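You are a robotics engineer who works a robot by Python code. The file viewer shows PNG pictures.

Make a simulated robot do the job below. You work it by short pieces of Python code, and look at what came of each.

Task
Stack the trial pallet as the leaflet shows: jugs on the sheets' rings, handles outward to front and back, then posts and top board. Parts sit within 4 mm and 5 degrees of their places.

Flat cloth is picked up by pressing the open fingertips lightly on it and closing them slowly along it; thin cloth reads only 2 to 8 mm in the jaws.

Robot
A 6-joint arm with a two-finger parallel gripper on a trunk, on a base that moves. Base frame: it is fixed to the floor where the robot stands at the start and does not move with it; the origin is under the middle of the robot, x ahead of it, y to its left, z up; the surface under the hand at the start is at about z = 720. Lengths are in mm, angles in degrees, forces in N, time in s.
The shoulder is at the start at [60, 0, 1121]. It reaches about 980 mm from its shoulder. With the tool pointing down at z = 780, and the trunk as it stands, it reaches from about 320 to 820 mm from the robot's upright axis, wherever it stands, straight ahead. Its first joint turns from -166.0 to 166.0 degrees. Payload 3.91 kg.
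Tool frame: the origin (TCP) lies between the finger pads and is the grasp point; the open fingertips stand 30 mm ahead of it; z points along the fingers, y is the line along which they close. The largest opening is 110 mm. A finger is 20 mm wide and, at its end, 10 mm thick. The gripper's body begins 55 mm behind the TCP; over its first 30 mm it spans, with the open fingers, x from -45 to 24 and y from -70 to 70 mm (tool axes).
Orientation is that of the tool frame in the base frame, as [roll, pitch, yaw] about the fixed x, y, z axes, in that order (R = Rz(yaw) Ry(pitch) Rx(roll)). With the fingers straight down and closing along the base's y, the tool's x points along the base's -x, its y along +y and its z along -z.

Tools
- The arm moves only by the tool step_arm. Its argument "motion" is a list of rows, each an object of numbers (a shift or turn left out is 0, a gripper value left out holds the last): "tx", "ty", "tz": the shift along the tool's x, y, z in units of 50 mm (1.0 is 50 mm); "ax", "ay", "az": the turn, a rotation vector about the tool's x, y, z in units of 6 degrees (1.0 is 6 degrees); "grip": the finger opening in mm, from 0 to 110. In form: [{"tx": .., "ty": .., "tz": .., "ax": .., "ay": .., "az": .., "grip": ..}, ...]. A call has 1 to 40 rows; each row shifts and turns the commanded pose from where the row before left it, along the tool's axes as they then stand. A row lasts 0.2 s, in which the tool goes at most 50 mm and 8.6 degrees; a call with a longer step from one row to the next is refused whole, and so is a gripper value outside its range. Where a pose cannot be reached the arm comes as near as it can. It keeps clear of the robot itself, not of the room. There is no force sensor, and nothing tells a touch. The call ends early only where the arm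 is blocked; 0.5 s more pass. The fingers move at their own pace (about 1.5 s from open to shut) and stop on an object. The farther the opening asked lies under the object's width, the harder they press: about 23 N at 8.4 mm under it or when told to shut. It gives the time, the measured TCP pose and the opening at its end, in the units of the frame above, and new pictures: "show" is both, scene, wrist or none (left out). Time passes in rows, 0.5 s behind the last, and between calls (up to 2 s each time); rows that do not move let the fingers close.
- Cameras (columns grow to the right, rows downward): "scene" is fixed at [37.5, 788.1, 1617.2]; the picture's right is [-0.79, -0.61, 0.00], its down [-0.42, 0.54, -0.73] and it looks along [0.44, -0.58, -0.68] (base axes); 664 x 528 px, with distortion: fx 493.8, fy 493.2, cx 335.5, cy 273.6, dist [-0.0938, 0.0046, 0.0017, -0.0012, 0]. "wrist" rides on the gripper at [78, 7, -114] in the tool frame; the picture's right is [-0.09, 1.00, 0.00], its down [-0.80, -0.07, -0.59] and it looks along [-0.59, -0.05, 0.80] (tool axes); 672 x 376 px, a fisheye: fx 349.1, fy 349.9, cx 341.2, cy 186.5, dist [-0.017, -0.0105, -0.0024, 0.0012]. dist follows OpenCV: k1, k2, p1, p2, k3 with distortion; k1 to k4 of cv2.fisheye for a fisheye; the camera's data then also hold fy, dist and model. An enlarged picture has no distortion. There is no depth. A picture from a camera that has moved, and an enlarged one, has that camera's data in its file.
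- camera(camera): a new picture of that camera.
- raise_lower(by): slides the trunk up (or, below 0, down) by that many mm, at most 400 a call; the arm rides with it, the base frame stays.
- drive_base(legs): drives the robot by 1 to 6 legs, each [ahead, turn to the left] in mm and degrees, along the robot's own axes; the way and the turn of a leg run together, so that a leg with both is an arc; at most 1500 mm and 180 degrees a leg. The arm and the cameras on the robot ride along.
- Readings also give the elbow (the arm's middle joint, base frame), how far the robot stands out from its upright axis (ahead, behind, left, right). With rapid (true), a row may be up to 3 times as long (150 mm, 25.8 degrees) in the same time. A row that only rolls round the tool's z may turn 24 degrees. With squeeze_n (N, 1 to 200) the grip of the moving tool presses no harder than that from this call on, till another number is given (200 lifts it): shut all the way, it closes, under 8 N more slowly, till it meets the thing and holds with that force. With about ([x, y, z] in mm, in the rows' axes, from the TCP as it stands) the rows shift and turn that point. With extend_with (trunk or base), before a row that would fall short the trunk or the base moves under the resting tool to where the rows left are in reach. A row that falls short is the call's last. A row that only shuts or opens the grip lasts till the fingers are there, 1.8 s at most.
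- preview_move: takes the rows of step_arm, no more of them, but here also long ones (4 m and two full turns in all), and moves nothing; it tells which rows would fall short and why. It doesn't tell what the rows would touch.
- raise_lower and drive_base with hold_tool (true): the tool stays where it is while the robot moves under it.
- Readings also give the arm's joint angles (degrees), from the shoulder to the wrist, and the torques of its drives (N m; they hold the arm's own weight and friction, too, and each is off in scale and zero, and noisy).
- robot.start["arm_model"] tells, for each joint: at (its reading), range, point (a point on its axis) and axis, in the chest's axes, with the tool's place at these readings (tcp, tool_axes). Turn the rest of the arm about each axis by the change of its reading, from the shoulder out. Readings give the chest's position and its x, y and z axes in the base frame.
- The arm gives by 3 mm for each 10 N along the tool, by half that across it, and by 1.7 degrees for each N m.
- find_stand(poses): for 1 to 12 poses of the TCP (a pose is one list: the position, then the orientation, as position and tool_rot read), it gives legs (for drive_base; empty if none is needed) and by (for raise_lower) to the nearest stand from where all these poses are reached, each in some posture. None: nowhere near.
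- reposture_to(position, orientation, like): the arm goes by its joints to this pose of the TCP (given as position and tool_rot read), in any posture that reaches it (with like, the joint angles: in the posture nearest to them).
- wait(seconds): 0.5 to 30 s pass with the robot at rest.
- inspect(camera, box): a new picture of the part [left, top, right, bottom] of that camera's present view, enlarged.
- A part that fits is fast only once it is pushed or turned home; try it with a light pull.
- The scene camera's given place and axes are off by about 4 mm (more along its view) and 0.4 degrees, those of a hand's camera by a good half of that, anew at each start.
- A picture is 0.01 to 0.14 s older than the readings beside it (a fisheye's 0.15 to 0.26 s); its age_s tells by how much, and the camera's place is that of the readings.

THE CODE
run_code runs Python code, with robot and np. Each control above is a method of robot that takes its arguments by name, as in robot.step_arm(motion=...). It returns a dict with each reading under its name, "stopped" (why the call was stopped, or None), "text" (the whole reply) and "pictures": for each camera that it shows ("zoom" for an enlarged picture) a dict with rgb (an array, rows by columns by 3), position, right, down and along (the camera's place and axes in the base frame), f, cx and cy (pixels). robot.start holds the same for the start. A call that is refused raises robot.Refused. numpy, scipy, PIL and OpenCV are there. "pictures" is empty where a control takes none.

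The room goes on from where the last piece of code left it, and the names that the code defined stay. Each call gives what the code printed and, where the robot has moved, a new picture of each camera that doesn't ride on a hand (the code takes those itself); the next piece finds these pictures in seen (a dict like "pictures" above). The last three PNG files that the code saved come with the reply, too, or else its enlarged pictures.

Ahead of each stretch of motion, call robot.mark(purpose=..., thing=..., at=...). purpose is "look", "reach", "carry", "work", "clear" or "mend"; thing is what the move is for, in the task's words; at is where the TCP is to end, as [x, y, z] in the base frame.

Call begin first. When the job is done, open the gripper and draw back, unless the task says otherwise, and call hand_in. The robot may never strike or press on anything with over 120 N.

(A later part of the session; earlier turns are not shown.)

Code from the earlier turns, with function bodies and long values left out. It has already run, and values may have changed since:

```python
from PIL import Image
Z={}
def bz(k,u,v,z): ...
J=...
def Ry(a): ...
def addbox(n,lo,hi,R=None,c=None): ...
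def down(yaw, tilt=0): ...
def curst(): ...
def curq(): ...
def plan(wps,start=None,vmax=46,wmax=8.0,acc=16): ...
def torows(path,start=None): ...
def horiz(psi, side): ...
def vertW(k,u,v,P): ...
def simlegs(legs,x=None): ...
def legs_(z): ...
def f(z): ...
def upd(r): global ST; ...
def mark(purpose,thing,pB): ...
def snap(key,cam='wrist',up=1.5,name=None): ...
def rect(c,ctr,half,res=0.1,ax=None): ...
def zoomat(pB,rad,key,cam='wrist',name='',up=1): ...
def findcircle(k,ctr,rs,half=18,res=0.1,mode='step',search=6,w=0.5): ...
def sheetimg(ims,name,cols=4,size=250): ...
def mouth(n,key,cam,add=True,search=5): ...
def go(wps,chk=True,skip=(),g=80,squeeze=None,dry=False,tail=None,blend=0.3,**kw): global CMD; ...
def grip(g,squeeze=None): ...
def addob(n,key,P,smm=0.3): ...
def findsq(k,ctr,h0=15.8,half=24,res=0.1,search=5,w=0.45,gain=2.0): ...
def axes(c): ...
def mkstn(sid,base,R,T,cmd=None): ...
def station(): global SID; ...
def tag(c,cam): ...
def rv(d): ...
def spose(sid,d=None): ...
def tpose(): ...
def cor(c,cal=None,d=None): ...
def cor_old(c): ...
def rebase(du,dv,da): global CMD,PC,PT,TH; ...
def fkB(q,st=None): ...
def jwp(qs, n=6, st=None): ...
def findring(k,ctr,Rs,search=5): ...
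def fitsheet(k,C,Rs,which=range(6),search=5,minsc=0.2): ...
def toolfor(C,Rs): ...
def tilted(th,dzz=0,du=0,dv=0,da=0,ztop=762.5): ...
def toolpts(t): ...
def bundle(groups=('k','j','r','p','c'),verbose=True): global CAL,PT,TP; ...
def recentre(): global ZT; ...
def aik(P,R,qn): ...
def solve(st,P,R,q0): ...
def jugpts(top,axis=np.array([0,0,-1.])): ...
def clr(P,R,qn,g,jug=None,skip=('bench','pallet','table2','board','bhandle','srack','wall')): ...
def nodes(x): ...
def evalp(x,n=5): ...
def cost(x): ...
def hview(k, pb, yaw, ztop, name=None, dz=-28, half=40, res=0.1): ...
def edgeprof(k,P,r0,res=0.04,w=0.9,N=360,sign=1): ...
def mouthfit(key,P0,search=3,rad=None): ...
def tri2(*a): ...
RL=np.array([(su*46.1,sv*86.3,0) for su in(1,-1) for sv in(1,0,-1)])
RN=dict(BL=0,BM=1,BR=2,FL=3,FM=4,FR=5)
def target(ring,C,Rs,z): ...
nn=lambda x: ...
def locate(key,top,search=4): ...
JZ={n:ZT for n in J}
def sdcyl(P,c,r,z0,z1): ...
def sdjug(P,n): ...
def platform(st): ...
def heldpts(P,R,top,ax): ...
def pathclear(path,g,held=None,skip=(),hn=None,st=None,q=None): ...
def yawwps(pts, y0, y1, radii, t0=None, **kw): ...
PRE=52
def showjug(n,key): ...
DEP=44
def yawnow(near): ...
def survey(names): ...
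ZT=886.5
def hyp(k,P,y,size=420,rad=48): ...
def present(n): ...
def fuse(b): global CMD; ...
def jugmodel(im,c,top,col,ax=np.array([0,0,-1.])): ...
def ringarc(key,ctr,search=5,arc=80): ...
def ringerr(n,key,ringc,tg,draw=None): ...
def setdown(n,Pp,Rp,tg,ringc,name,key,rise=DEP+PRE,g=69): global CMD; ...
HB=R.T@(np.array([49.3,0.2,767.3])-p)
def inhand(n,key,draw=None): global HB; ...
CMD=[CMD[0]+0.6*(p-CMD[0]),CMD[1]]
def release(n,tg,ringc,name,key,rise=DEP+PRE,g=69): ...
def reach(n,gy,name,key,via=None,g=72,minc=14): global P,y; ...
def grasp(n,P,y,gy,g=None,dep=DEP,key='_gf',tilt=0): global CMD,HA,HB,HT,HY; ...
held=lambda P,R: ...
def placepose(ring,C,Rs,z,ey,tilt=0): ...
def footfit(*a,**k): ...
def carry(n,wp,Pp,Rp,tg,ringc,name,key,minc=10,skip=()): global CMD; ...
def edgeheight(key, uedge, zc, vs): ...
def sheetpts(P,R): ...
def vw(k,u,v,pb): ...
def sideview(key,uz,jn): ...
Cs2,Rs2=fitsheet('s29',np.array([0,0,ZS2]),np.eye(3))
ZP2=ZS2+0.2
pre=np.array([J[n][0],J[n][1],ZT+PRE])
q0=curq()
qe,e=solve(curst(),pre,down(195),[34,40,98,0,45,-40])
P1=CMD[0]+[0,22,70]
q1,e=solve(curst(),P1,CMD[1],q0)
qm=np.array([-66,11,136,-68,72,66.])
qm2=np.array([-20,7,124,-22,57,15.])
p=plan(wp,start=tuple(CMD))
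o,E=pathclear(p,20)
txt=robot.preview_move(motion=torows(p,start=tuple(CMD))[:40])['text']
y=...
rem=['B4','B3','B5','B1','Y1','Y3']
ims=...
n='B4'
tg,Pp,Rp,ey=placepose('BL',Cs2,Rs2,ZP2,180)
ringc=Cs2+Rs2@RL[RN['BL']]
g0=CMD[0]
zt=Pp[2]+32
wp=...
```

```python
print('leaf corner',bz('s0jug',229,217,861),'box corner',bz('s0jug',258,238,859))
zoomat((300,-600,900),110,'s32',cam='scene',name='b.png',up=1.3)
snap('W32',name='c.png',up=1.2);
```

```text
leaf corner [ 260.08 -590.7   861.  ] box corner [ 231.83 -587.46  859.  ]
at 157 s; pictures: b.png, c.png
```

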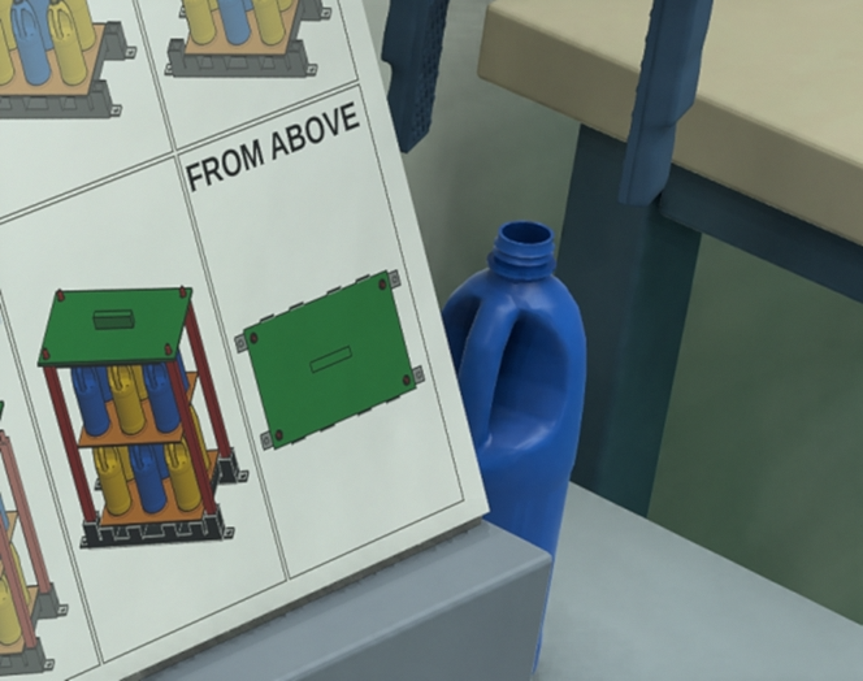

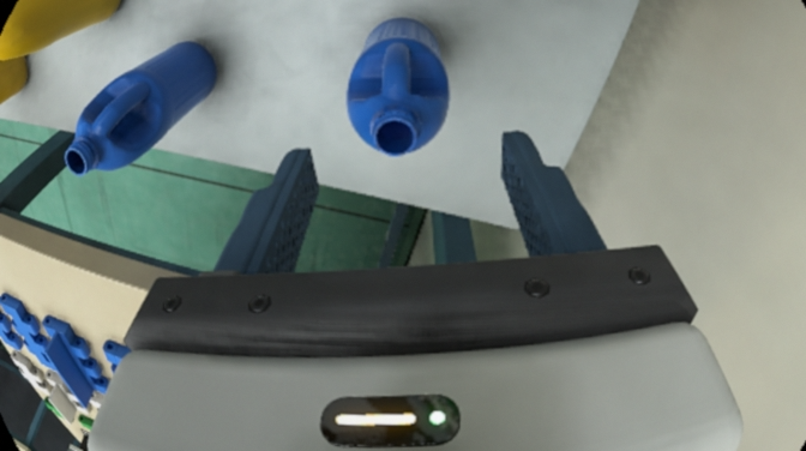

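```python
addbox('leaf',(-2,-212,-152),(6,212,152),Ry(30),(335,-379,993))
import re as _re
def carry(n,wp,Pp,Rp,tg,ringc,name,key,minc=10,skip=()):
    global CMD
    p=plan(wp,start=tuple(CMD)); o,E=pathclear(p,56,held,hn=n,skip=('bench',)+skip)
    assert E<.1 and min([99]+[c for c,m in o[:-2] if m not in('pallet','deck')])>=minc and min(o[:-3])[0]>=minc and min(o[-2:])[0]>=5
    txt=robot.preview_move(motion=torows(p,start=tuple(CMD)))['text']; assert 'every row' in txt,txt
    mark('carry',name,Pp); go(wp,chk=False)
    p,R=fuse(0.6); e,off=ringerr(n,'wh'+key,ringc,tg); print('  hover',e)
    Pp=tg+0.5*off-Rp@HB
    go([dict(p=Pp+[0,0,3],R=Rp,v=8,r=2),dict(p=Pp+[0,0,.8],R=Rp,v=4)],chk=False)
    p,R=fuse(0.6); e,off=ringerr(n,'wd'+key,ringc,tg,draw='f.png'); print('  down',e)
    if np.hypot(*e[:2])>2.1:
        go([dict(p=CMD[0]+[0,0,2.5]-0.5*np.r_[e[:2],0],R=Rp,v=4,r=1),dict(p=CMD[0]-np.r_[e[:2],0],R=Rp,v=4)],chk=False); p,R=fuse(0.6); e,off=ringerr(n,'wd'+key,ringc,tg,draw='f.png'); print('  corrected',e)
        assert np.hypot(*e[:2])<2.3
    return release(n,tg,ringc,name,key)
n='B5'
grasp(n,np.array([352.6,-708.3,ZT]),y,112)
tg,Pp,Rp,ey=placepose('FL',Cs2,Rs2,ZP2,186); ringc=Cs2+Rs2@RL[RN['FL']]
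g0=CMD[0]; zt=Pp[2]+32
wp=[dict(p=g0+[-12,-3,50],R=down(114),r=30,v=35),dict(p=(200,-670,1010),R=down(128),r=90),dict(p=(-30,-230,zt+2),R=down(178),r=110),dict(p=Pp+[-3,-15,30],R=Rp,r=22),dict(p=Pp+[0,0,9],R=Rp,v=20)]
carry(n,wp,Pp,Rp,tg,ringc,'blue jug','33m')
reach('Y3',37,'yellow jug','34m',via=[(0,-200,1160),(60,-560,1010)])
```

```text
rows 5 ikerr 0.0 qmin [32. 64. 39.  0. 68. 42.] qmax [32. 69. 43.  0. 77. 43.] 
 clear 23:leaf 19:leaf 15:leaf 15:leaf 15:leaf
t 158.5 stopped None pB [ 355.63 -708.48  843.5 ] ang [112.13   0.    -0.2 ] grip 72.8 q [31.8 69.9 40.8  0.  69.3 42.1]
  read-cmd [ 3.03 -0.18  1.  ] [0.19 0.08 0.13]
  HB [  0.7   -2.89 123.97]
t 160.1 stopped None pB [ 355.63 -708.89  844.  ] ang [112.13   0.    -0.2 ] grip 54.9 q [31.8 69.9 40.7  0.  69.4 42.1]
  foot in hand [  0.89  -0.22 123.97] squash 0.965 inl 0.82
rows 26 ikerr 0.0 qmin [-54.  -6.  43.   0.  56.  18.] qmax [ 34.  68. 126.   0.  69.  54.] 
 clear 16:leaf 21:leaf 44 57 51 48 42 55 75 96 118 140 162 184 167 127 87 49 33 32 32 31 31 29:deck 18:deck 9:deck
t 165.7 stopped None pB [ -47.33   85.11 1069.7 ] ang [-173.67    0.2    -0.  ] grip 54.9 q [-54.   23.   91.8  -0.1  65.5  53.8]
  read-cmd [-1.84 -0.63 -0.97] [-0.2  -0.02 -0.01]
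  foot in hand [  1.07  -0.25 123.97] squash 0.966 inl 0.97
  ring seen [0.14 2.31 0.  ] inl 0.85
  hover [-1.8  -3.13  8.28]
t 166.4 stopped None pB [ -46.01   86.46 1059.8 ] ang [-173.67    0.1    -0.  ] grip 54.9 q [-53.9  23.6  92.2   0.   64.5  53.7]
  read-cmd [-0.76 -0.49 -2.67] [-0.1  -0.01 -0.01]
  foot in hand [  1.08  -0.22 123.97] squash 0.964 inl 1.00
  ring seen [0.31 0.48 0.  ] inl 0.94
  down [-0.75  0.23 -0.07]
t 167.2 stopped None pB [ -45.84   86.61 1060.3 ] ang [-173.67    0.1    -0.  ] grip 69.2 q [-53.9  23.6  92.1   0.   64.6  53.7]
t 168.6 stopped None pB [ -43.77   87.83 1160.5 ] ang [-173.67    0.1    -0.  ] grip 69.2 q [-53.8  20.7  80.9   0.   78.6  53.6]
  read-cmd [1.8  1.   2.56] [-0.02 -0.    0.02]
w33m mouth [ -45.54   85.96 1105.2 ] r 8.283 sc 0.99 phase 1.0 snr 40 camdz 170
scene [ -48.01   86.21 1105.2 ] sc 0.99 tri [ -45.85   85.46 1104.12] 0.87 true r 8.335
B5 PLACED mouth-target [ 0.5   0.04 -1.08] yaw err 1.0 | foot-ring [-0.86  1.1 ] inl 1.00 0.94 target-ring [0.17 0.58]
rows 22 ikerr 0.0 qmin [-53.  -6.  83.  -0.  44.  55.] qmax [ 45.  26. 125.   0.  78. 104.] 
 clear 29:B5 23:B5 29:B5 64 100 140 179 186 190 201 219 245 240 223 207 184 141 99 61 38 32 33
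t 173.5 stopped None pB [  63.71 -691.08  937.8 ] ang [36.83  0.   -0.1 ] grip 72.0 q [ 45.   25.7 110.7   0.4  43.5 103.9]
  read-cmd [-0.73 -0.31 -0.7 ] [ 0.06 -0.08 -0.17]
w34m mouth [  62.65 -691.3   886.5 ] r 8.241 sc 1.00 phase 0.1 snr 62 camdz 167
scene [  64.3  -690.39  886.5 ] sc 0.64 tri [  63.56 -690.58  887.03] 0.83 true r 8.215
Y3 yaw -139.91177916489698 (coarse -145 )
at 173 s; pictures: scene, g.png, f.png, a.png
```

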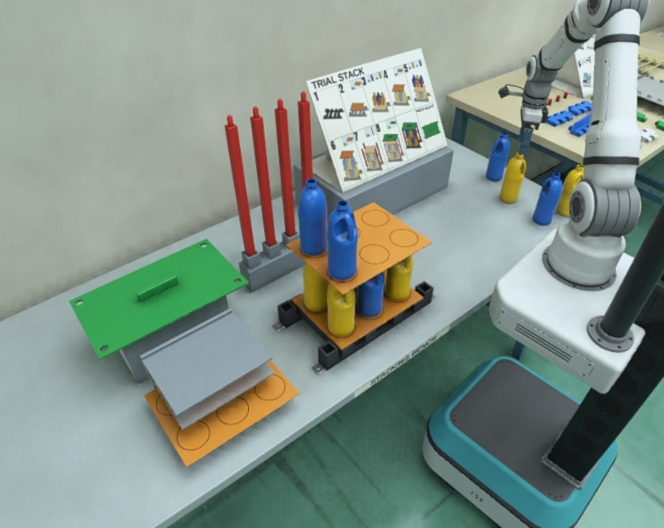

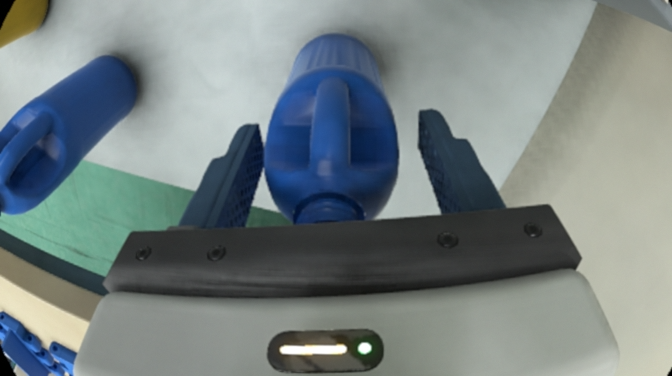

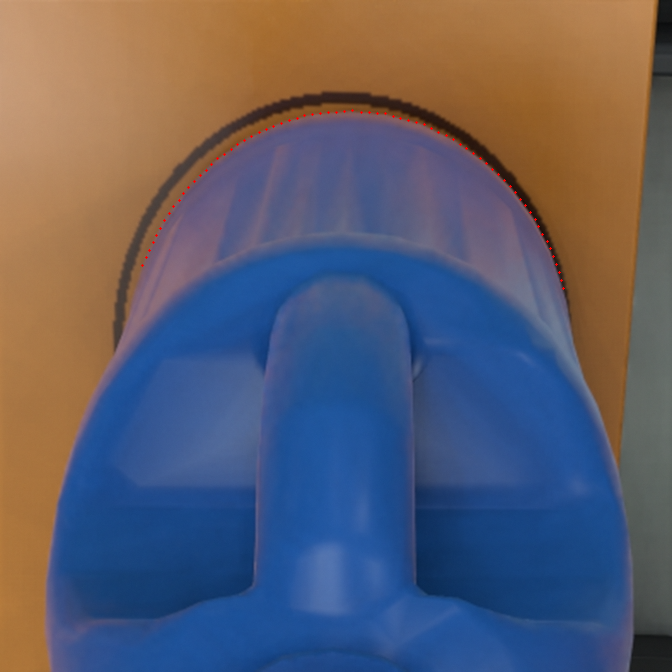

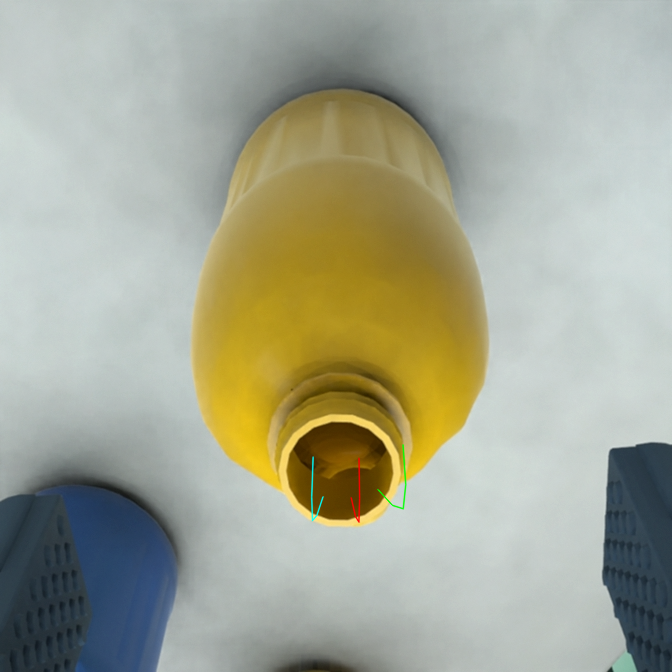

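```python
n='Y3'
grasp(n,np.array([63.0,-691.1,ZT]),y,y+180)
tg,Pp,Rp,ey=placepose('BM',Cs2,Rs2,ZP2,180); ringc=Cs2+Rs2@RL[RN['BM']]
g0=CMD[0]; zt=Pp[2]+32
wp=[dict(p=g0+[0,6,70],R=down(48),r=50,v=38),dict(p=(58,-440,1030),R=down(118),r=100),dict(p=(50,-190,zt+2),R=down(176),r=70),dict(p=Pp+[0,-15,30],R=Rp,r=22),dict(p=Pp+[0,0,9],R=Rp,v=20)]
carry(n,wp,Pp,Rp,tg,ringc,'yellow jug','35m')
reach('Y1',193,'yellow jug','36m',via=[(40,-250,1160),(-20,-640,1020)])
```

```text
rows 5 ikerr 0.0 qmin [ 45.  27. 111.   0.  31. 101.] qmax [ 45.  36. 113.   0.  42. 103.] 
 clear 64 55 53 53 53
t 174.9 stopped None pB [  67.56 -692.51  841.  ] ang [40.03  0.1  -0.2 ] grip 72.0 q [ 44.7  36.4 112.2   0.2  31.5 101.1]
  read-cmd [ 4.56 -1.41 -1.5 ] [ 0.21 -0.09 -0.06]
  HB [ -3.42  -2.7  121.93]
t 176.1 stopped None pB [  67.56 -692.1   840.3 ] ang [40.03 -0.   -0.2 ] grip 54.9 q [ 44.8  36.3 112.2   0.1  31.6 101.1]
  foot in hand [ -3.02  -0.59 121.93] squash 0.962 inl 0.72
rows 25 ikerr 0.0 qmin [-41.   2.  95.   0.  33.  36.] qmax [ 45.  35. 125.   0.  66. 100.] 
 clear 60 61 72 77 84 96 112 130 141 143 146 149 153 158 162 144 111 76 41 33 32 31 29:deck 18:deck 9:deck
t 181.6 stopped None pB [  40.4    -0.01 1067.8 ] ang [-179.77    0.1     0.1 ] grip 54.6 q [-41.   20.5  95.7  -0.1  63.8  46.8]
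  read-cmd [-2.45  0.25 -0.83] [-0.1  -0.1   0.27]
  foot in hand [ -2.94  -0.66 121.93] squash 0.963 inl 1.00
  ring seen [ 0.28 -0.14  0.  ] inl 1.00
  hover [-2.55 -0.35  8.44]
t 182.3 stopped None pB [  41.58   -0.65 1057.5 ] ang [-179.77    0.1     0.1 ] grip 54.6 q [-40.8  21.2  96.1  -0.1  62.6  46.7]
  read-cmd [-1.48 -0.39 -2.93] [-0.1  -0.1   0.27]
  foot in hand [ -2.9   -0.66 121.93] squash 0.961 inl 0.99
  ring seen [-1.06 -0.68  0.  ] inl 0.93
  down [-0.12 -0.   -1.49]
t 183.1 stopped None pB [  41.85   -0.48 1059.6 ] ang [-179.77    0.1     0.1 ] grip 69.5 q [-40.8  21.2  96.   -0.1  62.7  46.7]
t 184.5 stopped None pB [  43.82   -0.11 1154.3 ] ang [-179.77    0.1     0.1 ] grip 69.5 q [-40.7  17.8  86.   -0.1  76.3  46.5]
  read-cmd [ 1.59  0.44 -0.76] [-0.06 -0.07  0.13]
w35m mouth [  45.65   -0.66 1105.2 ] r 8.218 sc 0.99 phase 0.3 snr 61 camdz 164
scene [  44.24   -0.1  1105.2 ] sc 0.99 tri [  45.71   -0.9  1104.38] 0.36 true r 8.259
Y3 PLACED mouth-target [-0.16 -0.04 -0.82] yaw err 0.3 | foot-ring [-0.57  0.65] inl 0.97 0.99 target-ring [0.16 0.57]
rows 21 ikerr 0.0 qmin [-40.  -7.  88.  -0.  41. -73.] qmax [ 66.  22. 127.   0.  76.  46.] 
 clear 24:Y3 19:Y3 30 67 105 146 187 216 235 259 264 229 191 156 126 102 82 56 38 32 33
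t 189.2 stopped None pB [ -88.99 -777.19  938.5 ] ang [-167.17   -0.     -0.1 ] grip 72.8 q [ 65.8  22.  117.3   0.   40.7 -72.6]
  read-cmd [0.45 0.96 0.  ] [-0.02  0.1  -0.17]
w36m mouth [ -90.79 -778.59  886.5 ] r 8.246 sc 0.98 phase 7.9 snr 48 camdz 167
scene [ -89.9  -777.43  886.5 ] sc 0.64 tri [ -89.94 -778.48  885.76] 0.48 true r 8.283
Y1 yaw -172.1398394534545 (coarse -165 )
at 189 s; pictures: scene, g.png, f.png, a.png
```

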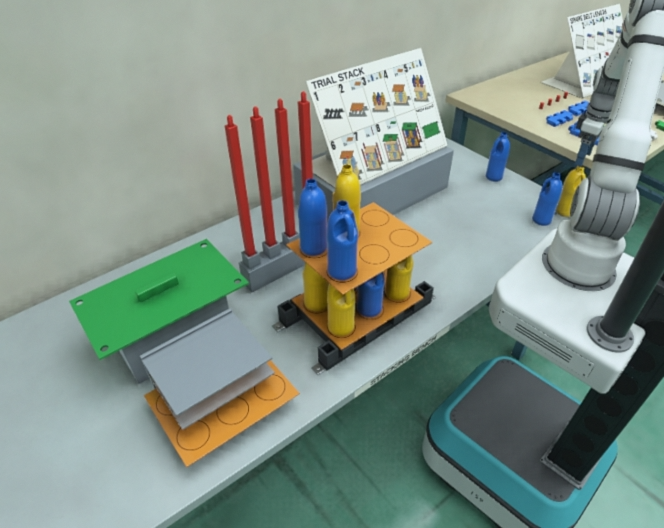

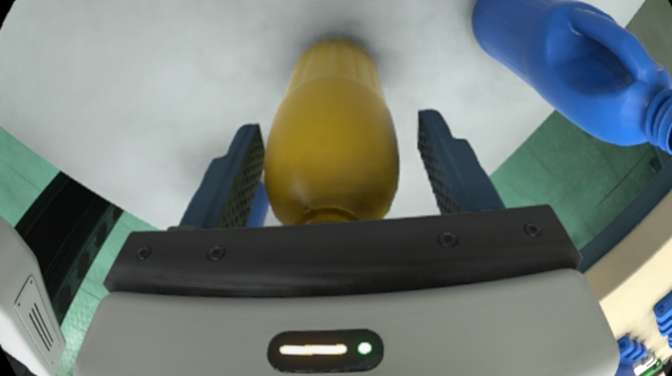

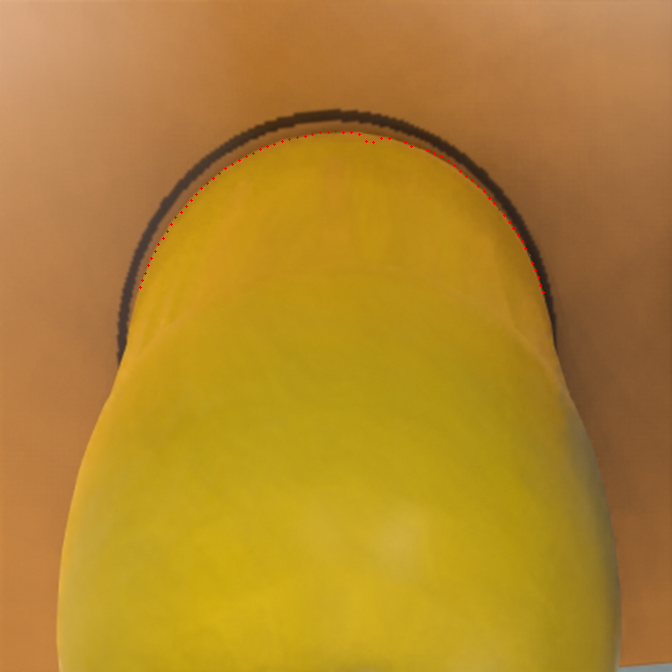

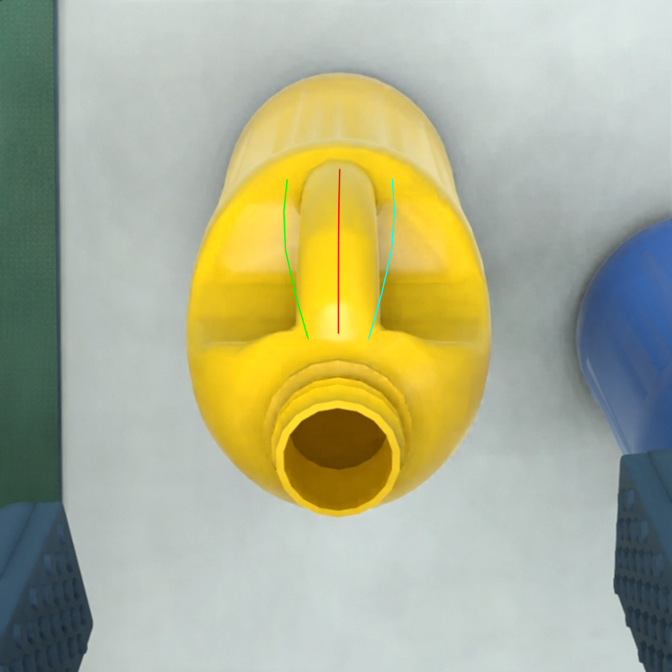

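```python
n='Y1'
grasp(n,np.array([-90.4,-778.5,ZT]),y,y+360,g=76)
tg,Pp,Rp,ey=placepose('FM',Cs2,Rs2,ZP2,180); ringc=Cs2+Rs2@RL[RN['FM']]
g0=CMD[0]; zt=Pp[2]+32
wp=[dict(p=g0+[30,-2,95],R=down(187),r=50,v=38),dict(p=(20,-690,1045),R=down(185),r=70),dict(p=(15,-400,zt),R=down(181),r=120),dict(p=(-44,-170,zt+1),R=Rp,r=60),dict(p=Pp+[-2,-15,30],R=Rp,r=22),dict(p=Pp+[0,0,9],R=Rp,v=20)]
carry(n,wp,Pp,Rp,tg,ringc,'yellow jug','37m')
reach('B1',201,'blue jug','38m',via=[(10,-220,1160),(0,-520,1040)],g=76)
```

```text
rows 5 ikerr 0.0 qmin [ 66.  23. 118.  -0.  28. -71.] qmax [ 66.  33. 119.  -0.  39. -68.] 
 clear 41 25:B1 22:B1 22:B1 22:B1
t 190.6 stopped None pB [ -90.17 -775.73  841.8 ] ang [-172.07   -0.     -0.1 ] grip 76.6 q [ 65.8  32.8 119.4  -0.1  27.9 -67.6]
  read-cmd [ 0.23  2.77 -0.7 ] [-0.01  0.1   0.07]
  HB [  1.31  -2.2  123.3 ]
t 191.9 stopped None pB [ -89.95 -775.78  841.7 ] ang [-172.07   -0.1    -0.1 ] grip 54.9 q [ 65.8  32.8 119.4  -0.1  27.9 -67.6]
  foot in hand [ -1.09  -0.29 123.3 ] squash 0.982 inl 0.73
rows 24 ikerr 0.0 qmin [-49.  -9. 106.  -0.  29. -67.] qmax [ 66.  32. 128.   0.  63.  55.] 
 clear 29:B1 29:B1 36 31 19:B1 30 48 70 96 128 164 189 192 192 171 128 86 48 33 32 31 29:deck 18:deck 9:deck
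t 197.2 stopped None pB [ -48.78    0.28 1070.2 ] ang [179.93   0.    -0.1 ] grip 54.5 q [-48.9  13.1 106.    0.   61.   55.1]
  read-cmd [-1.36  0.87  0.2 ] [ 0.    0.1  -0.06]
  foot in hand [ -0.1   -0.09 123.3 ] squash 0.965 inl 0.94
  ring seen [0.49 0.73 0.  ] inl 1.00
  hover [-2.6   0.25  9.39]
t 197.9 stopped None pB [ -45.74   -1.66 1062.3 ] ang [179.83   0.1   -0.1 ] grip 54.5 q [-48.5  13.5 106.7   0.   59.9  54.7]
  read-cmd [ 0.45 -1.23  0.5 ] [-0.1   0.1  -0.16]
  foot in hand [ -0.09  -0.13 123.3 ] squash 0.958 inl 0.97
  ring seen [0.99 0.26 0.  ] inl 0.96
  down [-0.36 -0.86  1.45]
t 198.7 stopped None pB [ -46.15   -1.65 1062.  ] ang [179.83   0.1   -0.1 ] grip 68.6 q [-48.5  13.5 106.8   0.   59.8  54.8]
t 200.2 stopped None pB [ -45.85    0.07 1157.8 ] ang [179.83   0.1   -0.1 ] grip 68.6 q [-48.7   9.8  96.3   0.   74.   54.9]
  read-cmd [-0.    0.95 -0.39] [-0.06  0.05 -0.08]
w37m mouth [ -46.57   -2.92 1105.2 ] r 8.231 sc 0.99 phase -0.0 snr 66 camdz 168
scene [ -47.52   -2.08 1105.2 ] sc 0.99 tri [ -46.31   -3.06 1104.28] 0.16 true r 8.276
Y1 PLACED mouth-target [ 0.03 -2.19 -0.92] yaw err -0.0 | foot-ring [-0.37 -1.  ] inl 1.00 0.95 target-ring [0.16 0.58]
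rows 19 ikerr 0.0 qmin [-47.  -9.  98.  -0.  36. -71.] qmax [ 56.  14. 131.   0.  74.  53.] 
 clear 29:Y1 22:Y1 30 65 101 140 180 202 218 242 245 223 182 141 101 65 41 34 34
t 204.4 stopped None pB [ -68.55 -681.99  937.1 ] ang [-158.87    0.1     0.3 ] grip 76.6 q [ 56.1  14.7 129.    0.2  36.  -71.3]
  read-cmd [ 1.41 -2.43 -1.4 ] [ 0.01 -0.32  0.13]
w38m mouth [ -70.02 -679.63  886.5 ] r 8.191 sc 0.99 phase 3.0 snr 73 camdz 166
scene [ -70.6  -679.52  886.5 ] sc 0.48 tri [ -70.28 -679.68  886.49] 0.25 true r 8.191
B1 yaw 23.04608676876144 (coarse 21 )
at 204 s; pictures: scene, g.png, f.png, a.png
```

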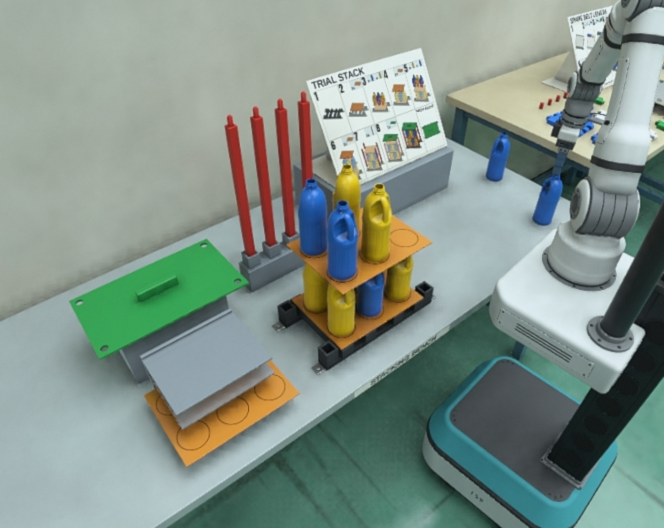

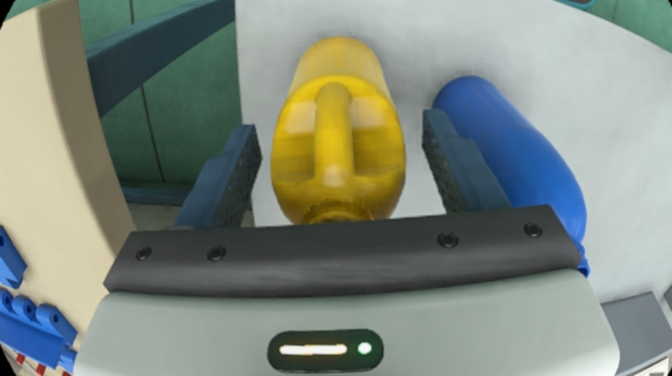

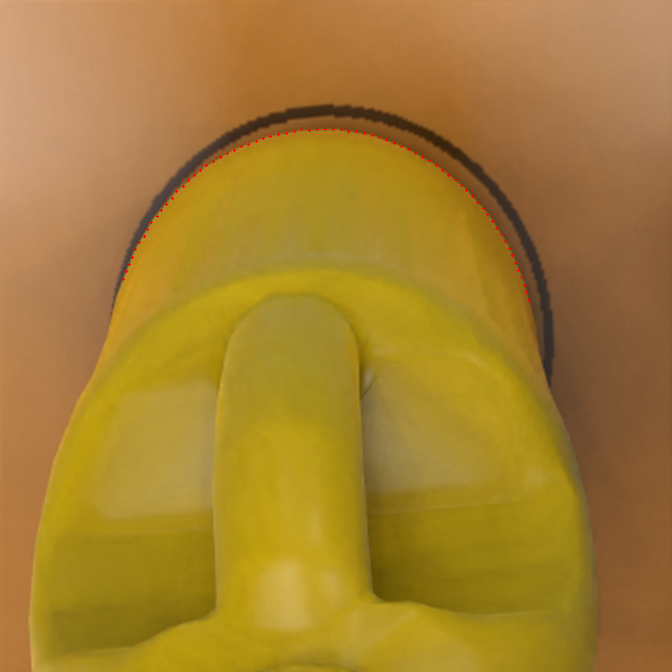

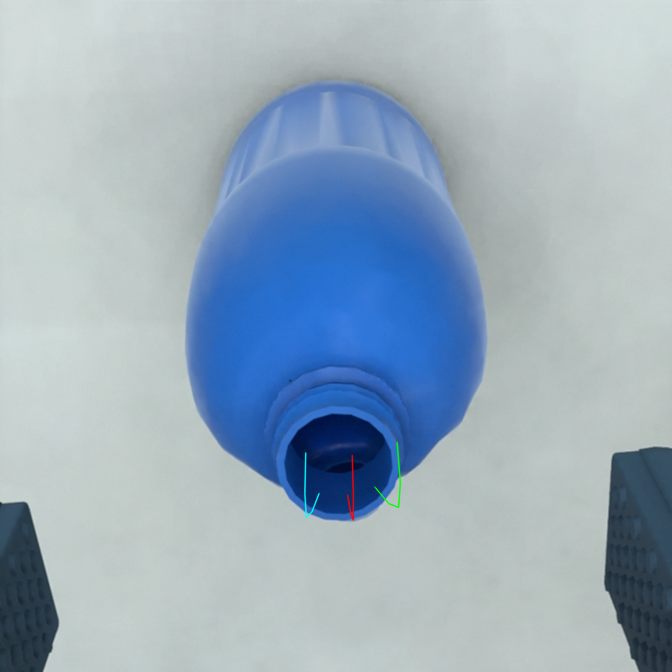

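```python
def target(ring,C,Rs,z):
    a=C+Rs@RL[RN[ring]]; b=RL[RN[ring]]; t=(0.5*a+0.5*b); t[2]=z; return t
n='B1'
grasp(n,np.array([-70.1,-679.6,ZT]),y,y+180,g=76)
tg,Pp,Rp,ey=placepose('BR',Cs2,Rs2,ZP2,180); ringc=Cs2+Rs2@RL[RN['BR']]
g0=CMD[0]; zt=Pp[2]+32
wp=[dict(p=g0+[8,6,70],R=down(201),r=50,v=38),dict(p=(30,-450,1030),R=down(190),r=100),dict(p=(47,-220,zt+2),R=Rp,r=60),dict(p=Pp+[0,-15,30],R=Rp,r=22),dict(p=Pp+[0,0,9],R=Rp,v=20)]
carry(n,wp,Pp,Rp,tg,ringc,'blue jug','39m')
reach('B3',85,'blue jug','40m',via=[(65,-280,1160),(150,-640,1010)],g=76)
```

```text
rows 5 ikerr 0.0 qmin [ 56.  16. 130.  -0.  21. -73.] qmax [ 56.  27. 132.   0.  34. -72.] 
 clear 121 119 119 111 109
t 206.0 stopped None pB [ -70.24 -680.14  841.1 ] ang [-156.87   -0.2    -0.1 ] grip 76.6 q [ 56.   27.7 131.3  -0.1  21.4 -73. ]
  read-cmd [-0.14 -0.54 -1.4 ] [0.14 0.17 0.08]
  HB [  0.16   0.25 122.59]
t 207.4 stopped None pB [ -69.97 -680.38  840.9 ] ang [-156.87   -0.2    -0.1 ] grip 55.1 q [ 55.9  27.7 131.2  -0.2  21.4 -72.9]
  foot in hand [  0.38  -0.27 122.59] squash 0.964 inl 1.00
rows 19 ikerr 0.0 qmin [-33.  -1. 106.  -0.  23. -72.] qmax [ 56.  26. 133.   0.  63.  39.] 
 clear 112 121 126 125 128 138 156 173 182 179 180 157 115 76 41 31 29:deck 18:deck 9:deck
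t 211.7 stopped None pB [  46.06  -87.03 1069.7 ] ang [179.73  -0.1    0.  ] grip 54.7 q [-33.1  13.1 106.    0.1  60.9  39.2]
  read-cmd [-0.23 -0.29  0.41] [ 0.1  -0.   -0.32]
  foot in hand [  0.31  -0.25 122.59] squash 0.963 inl 1.00
  ring seen [0.46 0.4  0.  ] inl 0.98
  hover [-0.27 -0.71  9.52]
t 212.4 stopped None pB [  46.13  -87.32 1060.  ] ang [-179.67   -0.2     0.  ] grip 54.7 q [-33.1  13.7 106.8   0.1  59.4  38.7]
  read-cmd [-0.32 -0.76 -1.09] [0.2  0.   0.28]
  foot in hand [  0.3   -0.26 122.59] squash 0.963 inl 1.00
  ring seen [-0.55  0.18  0.  ] inl 0.90
  down [ 0.58 -0.29 -0.08]
t 213.1 stopped None pB [  47.28  -86.11 1060.4 ] ang [-179.67   -0.2     0.  ] grip 69.4 q [-33.1  13.7 106.7   0.1  59.5  38.7]
t 214.5 stopped None pB [  46.36  -86.54 1156.9 ] ang [-179.67   -0.2     0.  ] grip 69.4 q [-33.2   9.6  96.5   0.1  73.8  38.8]
  read-cmd [0.   0.36 0.34] [ 0.12 -0.01  0.11]
w39m mouth [  46.83  -87.3  1105.2 ] r 8.223 sc 0.99 phase 0.4 snr 67 camdz 167
scene [  45.35  -86.27 1105.2 ] sc 0.99 tri [  47.02  -87.5  1104.18] 0.30 true r 8.273
B1 PLACED mouth-target [ 1.1  -0.49 -1.02] yaw err 0.4 | foot-ring [0.8  0.37] inl 0.92 1.00 target-ring [0.18 0.71]
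rows 19 ikerr 0.0 qmin [-32.  -0.  83.   0.  56.  39.] qmax [ 43.  41. 112.   0.  73.  58.] 
 clear 28:B1 21:B1 29:B1 65 101 141 183 226 207 188 169 151 133 117 112 80 48 36 34
t 218.9 stopped None pB [ 172.42 -759.18  941.6 ] ang [85.03  0.1   0.4 ] grip 76.2 q [43.4 40.5 83.2 -0.3 56.2 57.7]
  read-cmd [-1.89  0.65  3.1 ] [-0.39  0.13  0.03]
w40m mouth [ 173.05 -760.65  886.5 ] r 8.221 sc 1.00 phase 1.9 snr 57 camdz 170
scene [ 174.4  -759.97  886.5 ] sc 0.99 tri [ 173.6  -759.89  887.01] 0.69 true r 8.196
B3 yaw 81.91087802048297 (coarse 83 )
at 219 s; pictures: scene, g.png, f.png, a.png
```

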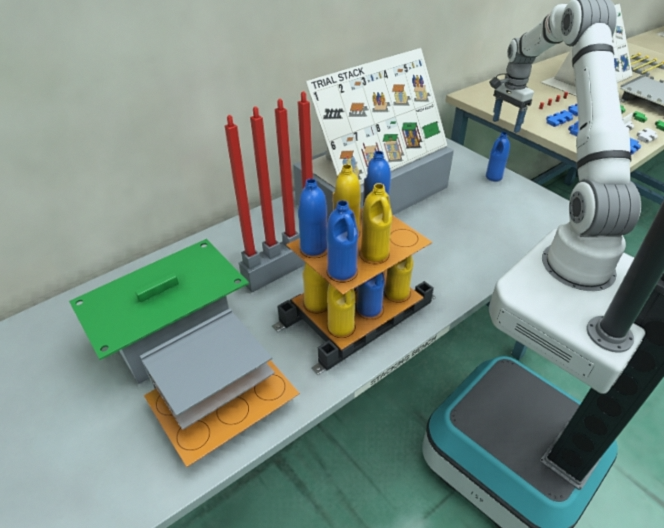

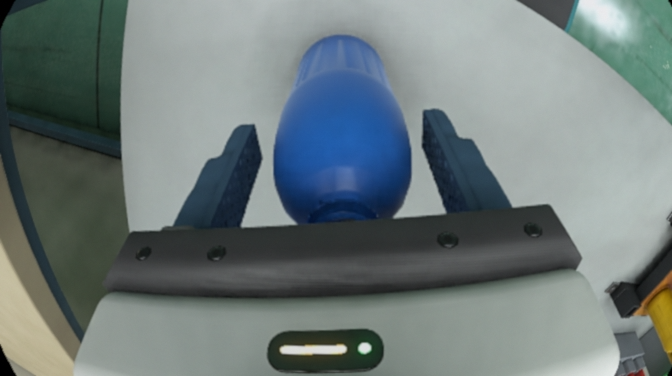

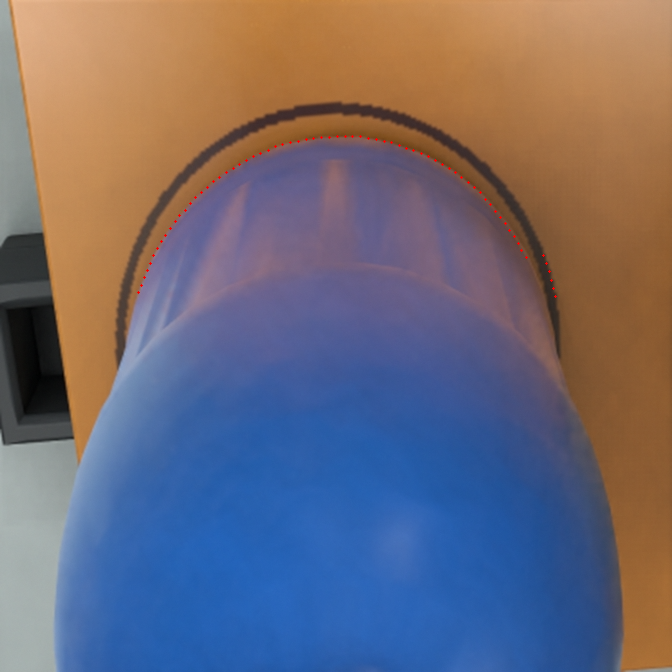

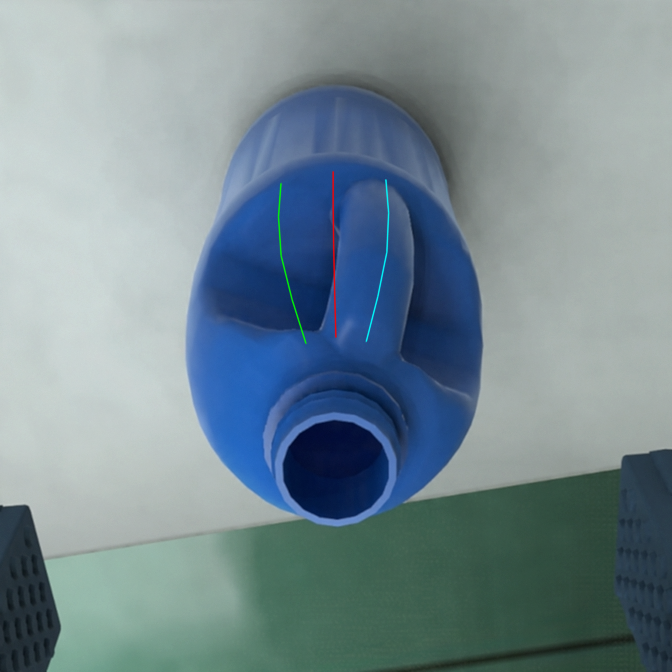

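```python
n='B3'; y=61.9
grasp(n,np.array([173.3,-760.4,ZT]),y,y,g=76)
tg,Pp,Rp,ey=placepose('FR',Cs2,Rs2,ZP2,180); ringc=Cs2+Rs2@RL[RN['FR']]
g0=CMD[0]; zt=Pp[2]+32
wp=[dict(p=g0+[-8,6,70],R=down(68),r=50,v=38),dict(p=(55,-480,1030),R=down(128),r=100),dict(p=(-36,-225,zt+2),R=down(176),r=60),dict(p=Pp+[0,-15,30],R=Rp,r=22),dict(p=Pp+[0,0,9],R=Rp,v=20)]
carry(n,wp,Pp,Rp,tg,ringc,'blue jug','41m')
L2=['B4','Y3','B1','B5','Y1','B3']
for m in L2: JZ[m]=1104.6
survey(L2);print({m:np.round(J[m][:2],1) for m in L2})
zoomat((0,0,1020),170,'s41',cam='scene',name='b.png',up=1.5)
ims=[]
for m,k in(('B4','s41'),('Y3','s41'),('B1','s41'),('Y4','s25'),('B6','s25'),('Y5','s25')): ims.append(hyp(k,np.array([*J[m][:2],JZ[m]]),0,330))
Image.fromarray(np.vstack([np.hstack(ims[:3]),np.hstack(ims[3:])])).save('c.png')
ims=[np.clip(rect(cor(Z['w'+k]),np.array([*J[m][:2],JZ[m]]),17,0.1)[0]*1.3,0,255).astype(np.uint8) for m,k in(('B4','31m'),('Y3','35m'),('B1','39m'),('Y4','21m'),('B6','17m'),('Y5','19m'))]
sheetimg(ims,'a.png',cols=3,size=300)
```

```text
rows 9 ikerr 0.0 qmin [43. 41. 83. -0. 46. 59.] qmax [44. 49. 85.  0. 56. 81.] 
 clear 134 130 124 119 113 107 105 105 103
t 221.2 stopped None pB [ 174.95 -762.37  840.8 ] ang [62.03  0.1  -0.2 ] grip 76.2 q [43.6 49.1 84.6  0.1 46.4 80.3]
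  read-cmd [ 1.65 -1.97 -1.7 ] [ 0.22 -0.01  0.13]
  HB [  0.19  -1.6  121.94]
t 222.7 stopped None pB [ 175.22 -762.21  840.6 ] ang [62.03  0.1  -0.2 ] grip 54.3 q [43.6 49.1 84.5  0.1 46.4 80.3]
  foot in hand [  0.9    0.25 121.94] squash 0.964 inl 1.00
rows 21 ikerr 0.0 qmin [-41.  -8.  85.   0.  47.  33.] qmax [ 44.  48. 129.   0.  61.  80.] 
 clear 109 112 130 113 97 92 100 115 132 150 168 187 186 152 121 81 44 31 29:deck 18:deck 9:deck
t 227.3 stopped None pB [ -46.41  -89.28 1070.1 ] ang [-179.87   -0.1     0.3 ] grip 54.3 q [-41.4   4.1 117.5  -0.2  58.1  47.3]
  read-cmd [-1.03 -2.01  1.46] [ 0.1  -0.3  -0.04]
  foot in hand [  0.99   0.12 121.94] squash 0.965 inl 0.99
  ring seen [-0.64  0.38  0.  ] inl 1.00
  hover [ 0.55 -1.85 10.35]
t 228.0 stopped None pB [ -45.15  -85.99 1060.2 ] ang [-179.87    0.      0.2 ] grip 54.3 q [-41.6   5.  118.3  -0.2  56.6  47.6]
  read-cmd [ 0.46  0.96 -0.24] [ 0.   -0.2  -0.04]
  foot in hand [  1.02   0.14 121.94] squash 0.963 inl 0.99
  ring seen [-0.62  0.15  0.  ] inl 0.98
  down [0.89 0.42 0.59]
t 228.8 stopped None pB [ -45.98  -86.4  1061.2 ] ang [-179.87    0.      0.2 ] grip 68.5 q [-41.6   5.  118.2  -0.2  56.7  47.6]
t 230.2 stopped None pB [ -47.38  -86.12 1157.6 ] ang [-179.87   -0.1     0.3 ] grip 68.5 q [-41.8   0.  108.1  -0.2  71.7  47.7]
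  read-cmd [-1.93  0.58  1.29] [ 0.12 -0.2  -0.02]
w41m mouth [ -43.8   -85.14 1105.2 ] r 8.336 sc 0.99 phase 0.2 snr 48 camdz 167
scene [ -46.62  -85.51 1105.2 ] sc 0.99 tri [ -45.01  -85.65 1105.13] 1.24 true r 8.339
B3 PLACED mouth-target [ 1.27  1.37 -0.07] yaw err 0.2 | foot-ring [0.59 1.64] inl 0.76 0.93 target-ring [0.18 0.73]
B4 [ 0.58 -0.54] sc 1.00 | Y3 [-0.9   0.24] sc 1.00 | B1 [-0.91  0.51] sc 1.00 | B5 [-1.47  0.21] sc 1.00 | Y1 [-0.57  0.34] sc 1.00 | B3 [-0.96 -0.79] sc 0.99 | {'B4': array([45.9, 86.6]), 'Y3': array([45.7, -0.9]), 'B1': array([ 47. , -87.5]), 'B5': array([-45.9,  85.5]), 'Y1': array([-46.3,  -3.1]), 'B3': array([-45. , -85.7])}
at 230 s; pictures: scene, b.png, c.png, a.png
```

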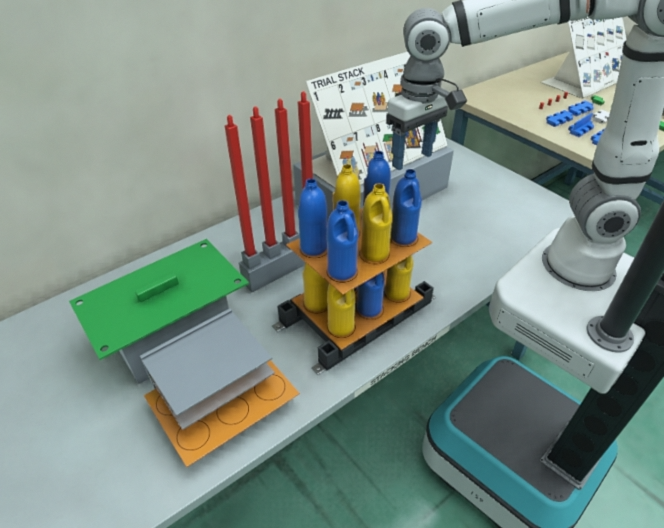

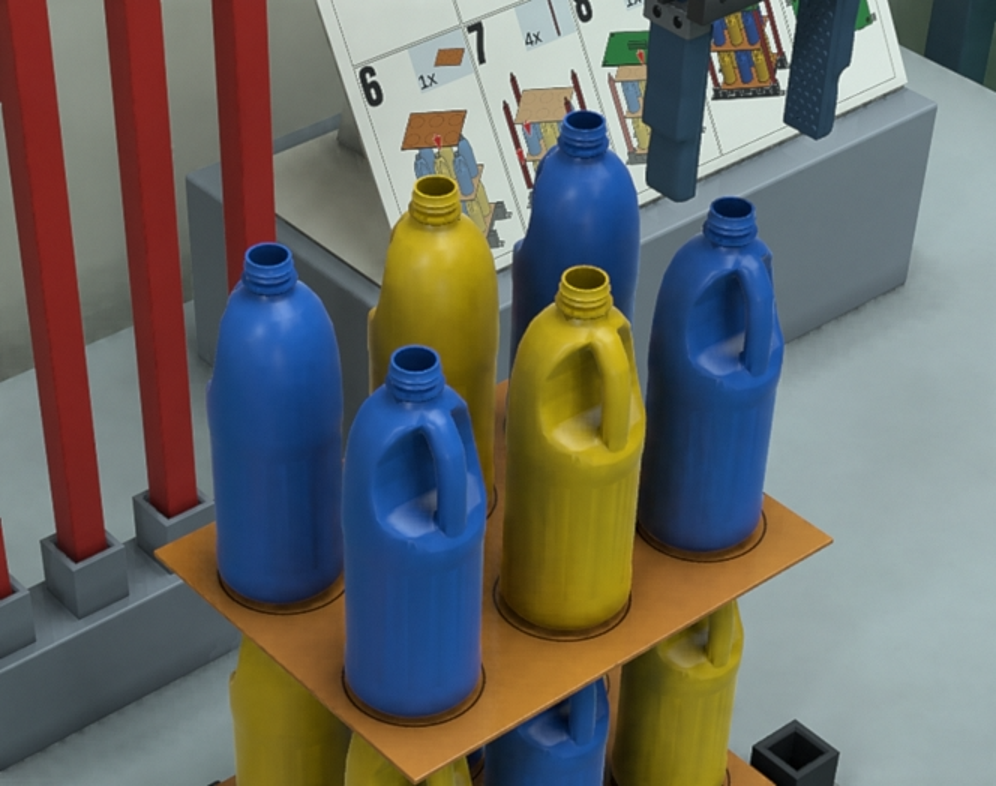

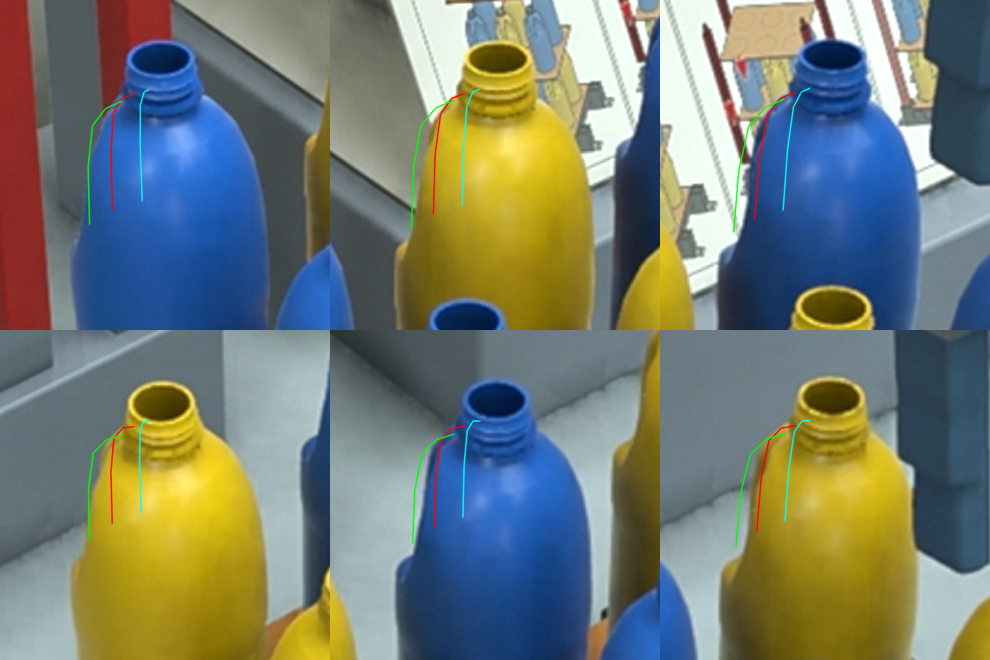

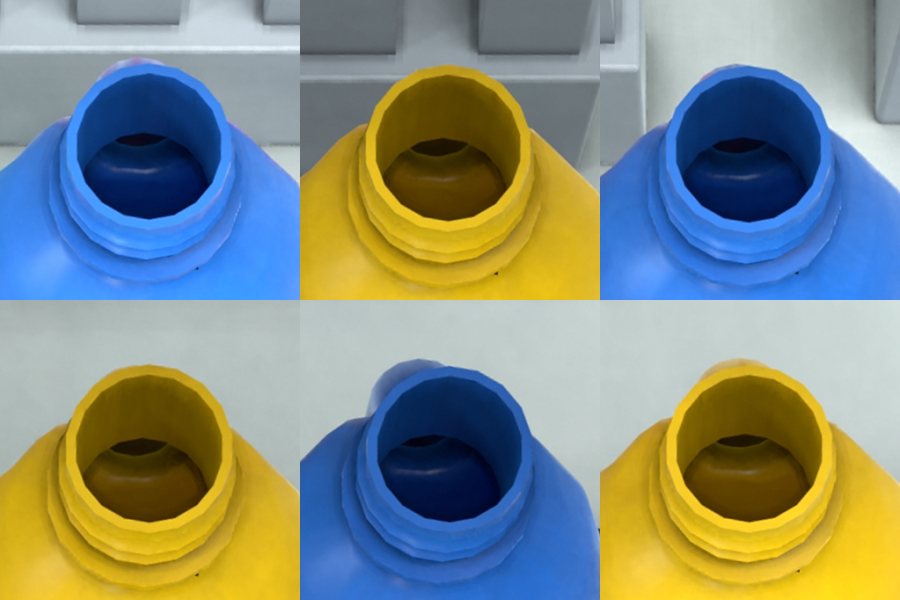

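```python
addbox('bench',(-170,-846,688),(526,1000,721))
zoomat((-100,387,770),160,'s41r',cam='scene',name='')
C3,R3=fitsheet('s41r',np.array([-35,385.2,769.8]),np.eye(3),which=(3,4,5),minsc=.15);print(C3)
psi=15;Rh=horiz(psi,-1);dz=Rh[:,2]
E3=np.array([C3[0]-95,C3[1]-26,768.6]); G3=E3-5*dz
fuse(.35)
qe,e=solve(curst(),G3-48*dz,Rh,np.array([-86,79,52,-99,79,42]));print(qe,e)
wp=jwp([curq(),qe],n=7)+[dict(p=G3-48*dz,R=Rh)]
for w,pp in zip(wp,[(-85,-35,1168),(-130,30,1150),(-162,105,1085),(-184,180,995),(-196,255,900),(-196,322,812)]): w['p']=pp
wp[0]['g']=24
p=plan(wp,start=tuple(CMD));o,E=pathclear(p,24);txt=robot.preview_move(motion=torows(p,start=tuple(CMD)))['text'];print(txt)
print(pathclear([(G3,Rh,24)],24,q=qe,skip=('sheet3',)))
```

```text
ring 3 [ 0.05 -0.09] r 30.53 s 0.74
  ring 4 [0.05 0.08] r 30.51 s 0.69
  ring 5 [0.08 0.23] r 30.51 s 0.67
 fit [-0.02  0.08  0.01] scale 0.9981 res 0.01
[-35.02 385.28 769.8 ]
[-89.04  88.44  48.82 -97.24  83.35  47.68] 0.0
rows 20 ikerr 0.0 qmin [-90.   1.  48. -97.  73.  46.] qmax [-43.  88. 107.  -2.  89.  58.] 
 clear 22:B3 26:B3 34 35 46 51 56 51 61 78 85 89 101 85 70 47 32 25:sheet3 23:sheet3 23:bench
every row is in reach
rows 1 ikerr 0.0 qmin [ -85.   90.   44. -100.   80.   45.] qmax [ -85.   90.   44. -100.   80.   45.] 
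 clear 12:bench
([(12, 'bench')], 0)
at 230 s; pictures: scene, 658_zoom.png
```

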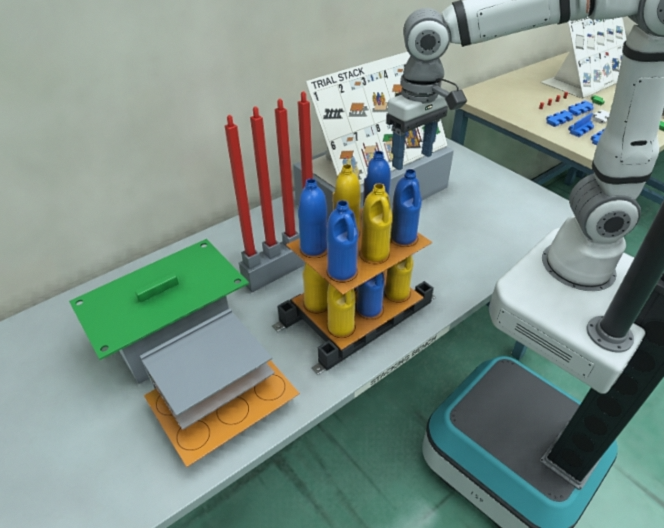

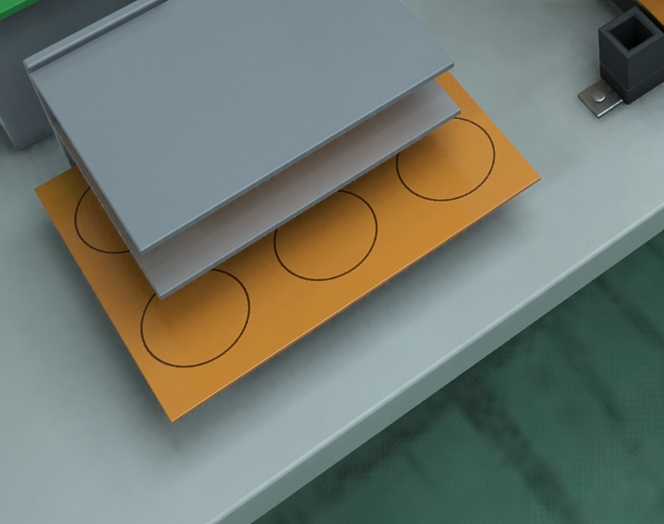

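```python
psi=14;Rh=horiz(psi,-1);dz=Rh[:,2]
E3=np.array([C3[0]-95,C3[1]-31,768.6]); G3=E3-6*dz
wp[-1]=dict(p=G3-48*dz,R=Rh)
p=plan(wp,start=tuple(CMD));o,E=pathclear(p,24);assert min(o)[0]>15 and E<.1
mark('reach','third sheet',G3)
go(wp,chk=False); p,R=fuse(.4)
eh=edgeheight('w42',C3[0]-95,768.6,[310,320,330,340]);print(eh,p)
```

```text
rows 20 ikerr 0.0 qmin [-90.   1.  48. -96.  72.  46.] qmax [-43.  88. 107.  -2.  89.  58.] 
 clear 22:B3 26:B3 34 35 46 51 55 51 60 77 85 89 102 86 72 48 33 26:sheet3 24:sheet3 23:bench
t 234.5 stopped None pB [-181.28  343.42  767.5 ] ang [-76.17  89.7   -0.  ] grip 24.4 q [-89.3  88.8  47.9 -96.1  83.9  47.1]
  read-cmd [ 1.14  2.2  -1.1 ] [-0.07  0.29 -0.17]
[[766.15 768.9 ]
 [766.05 768.85]
 [766.1  768.8 ]
 [766.05 768.75]] [-181.82  343.57  767.82]
at 234 s; pictures: scene, a.png
```

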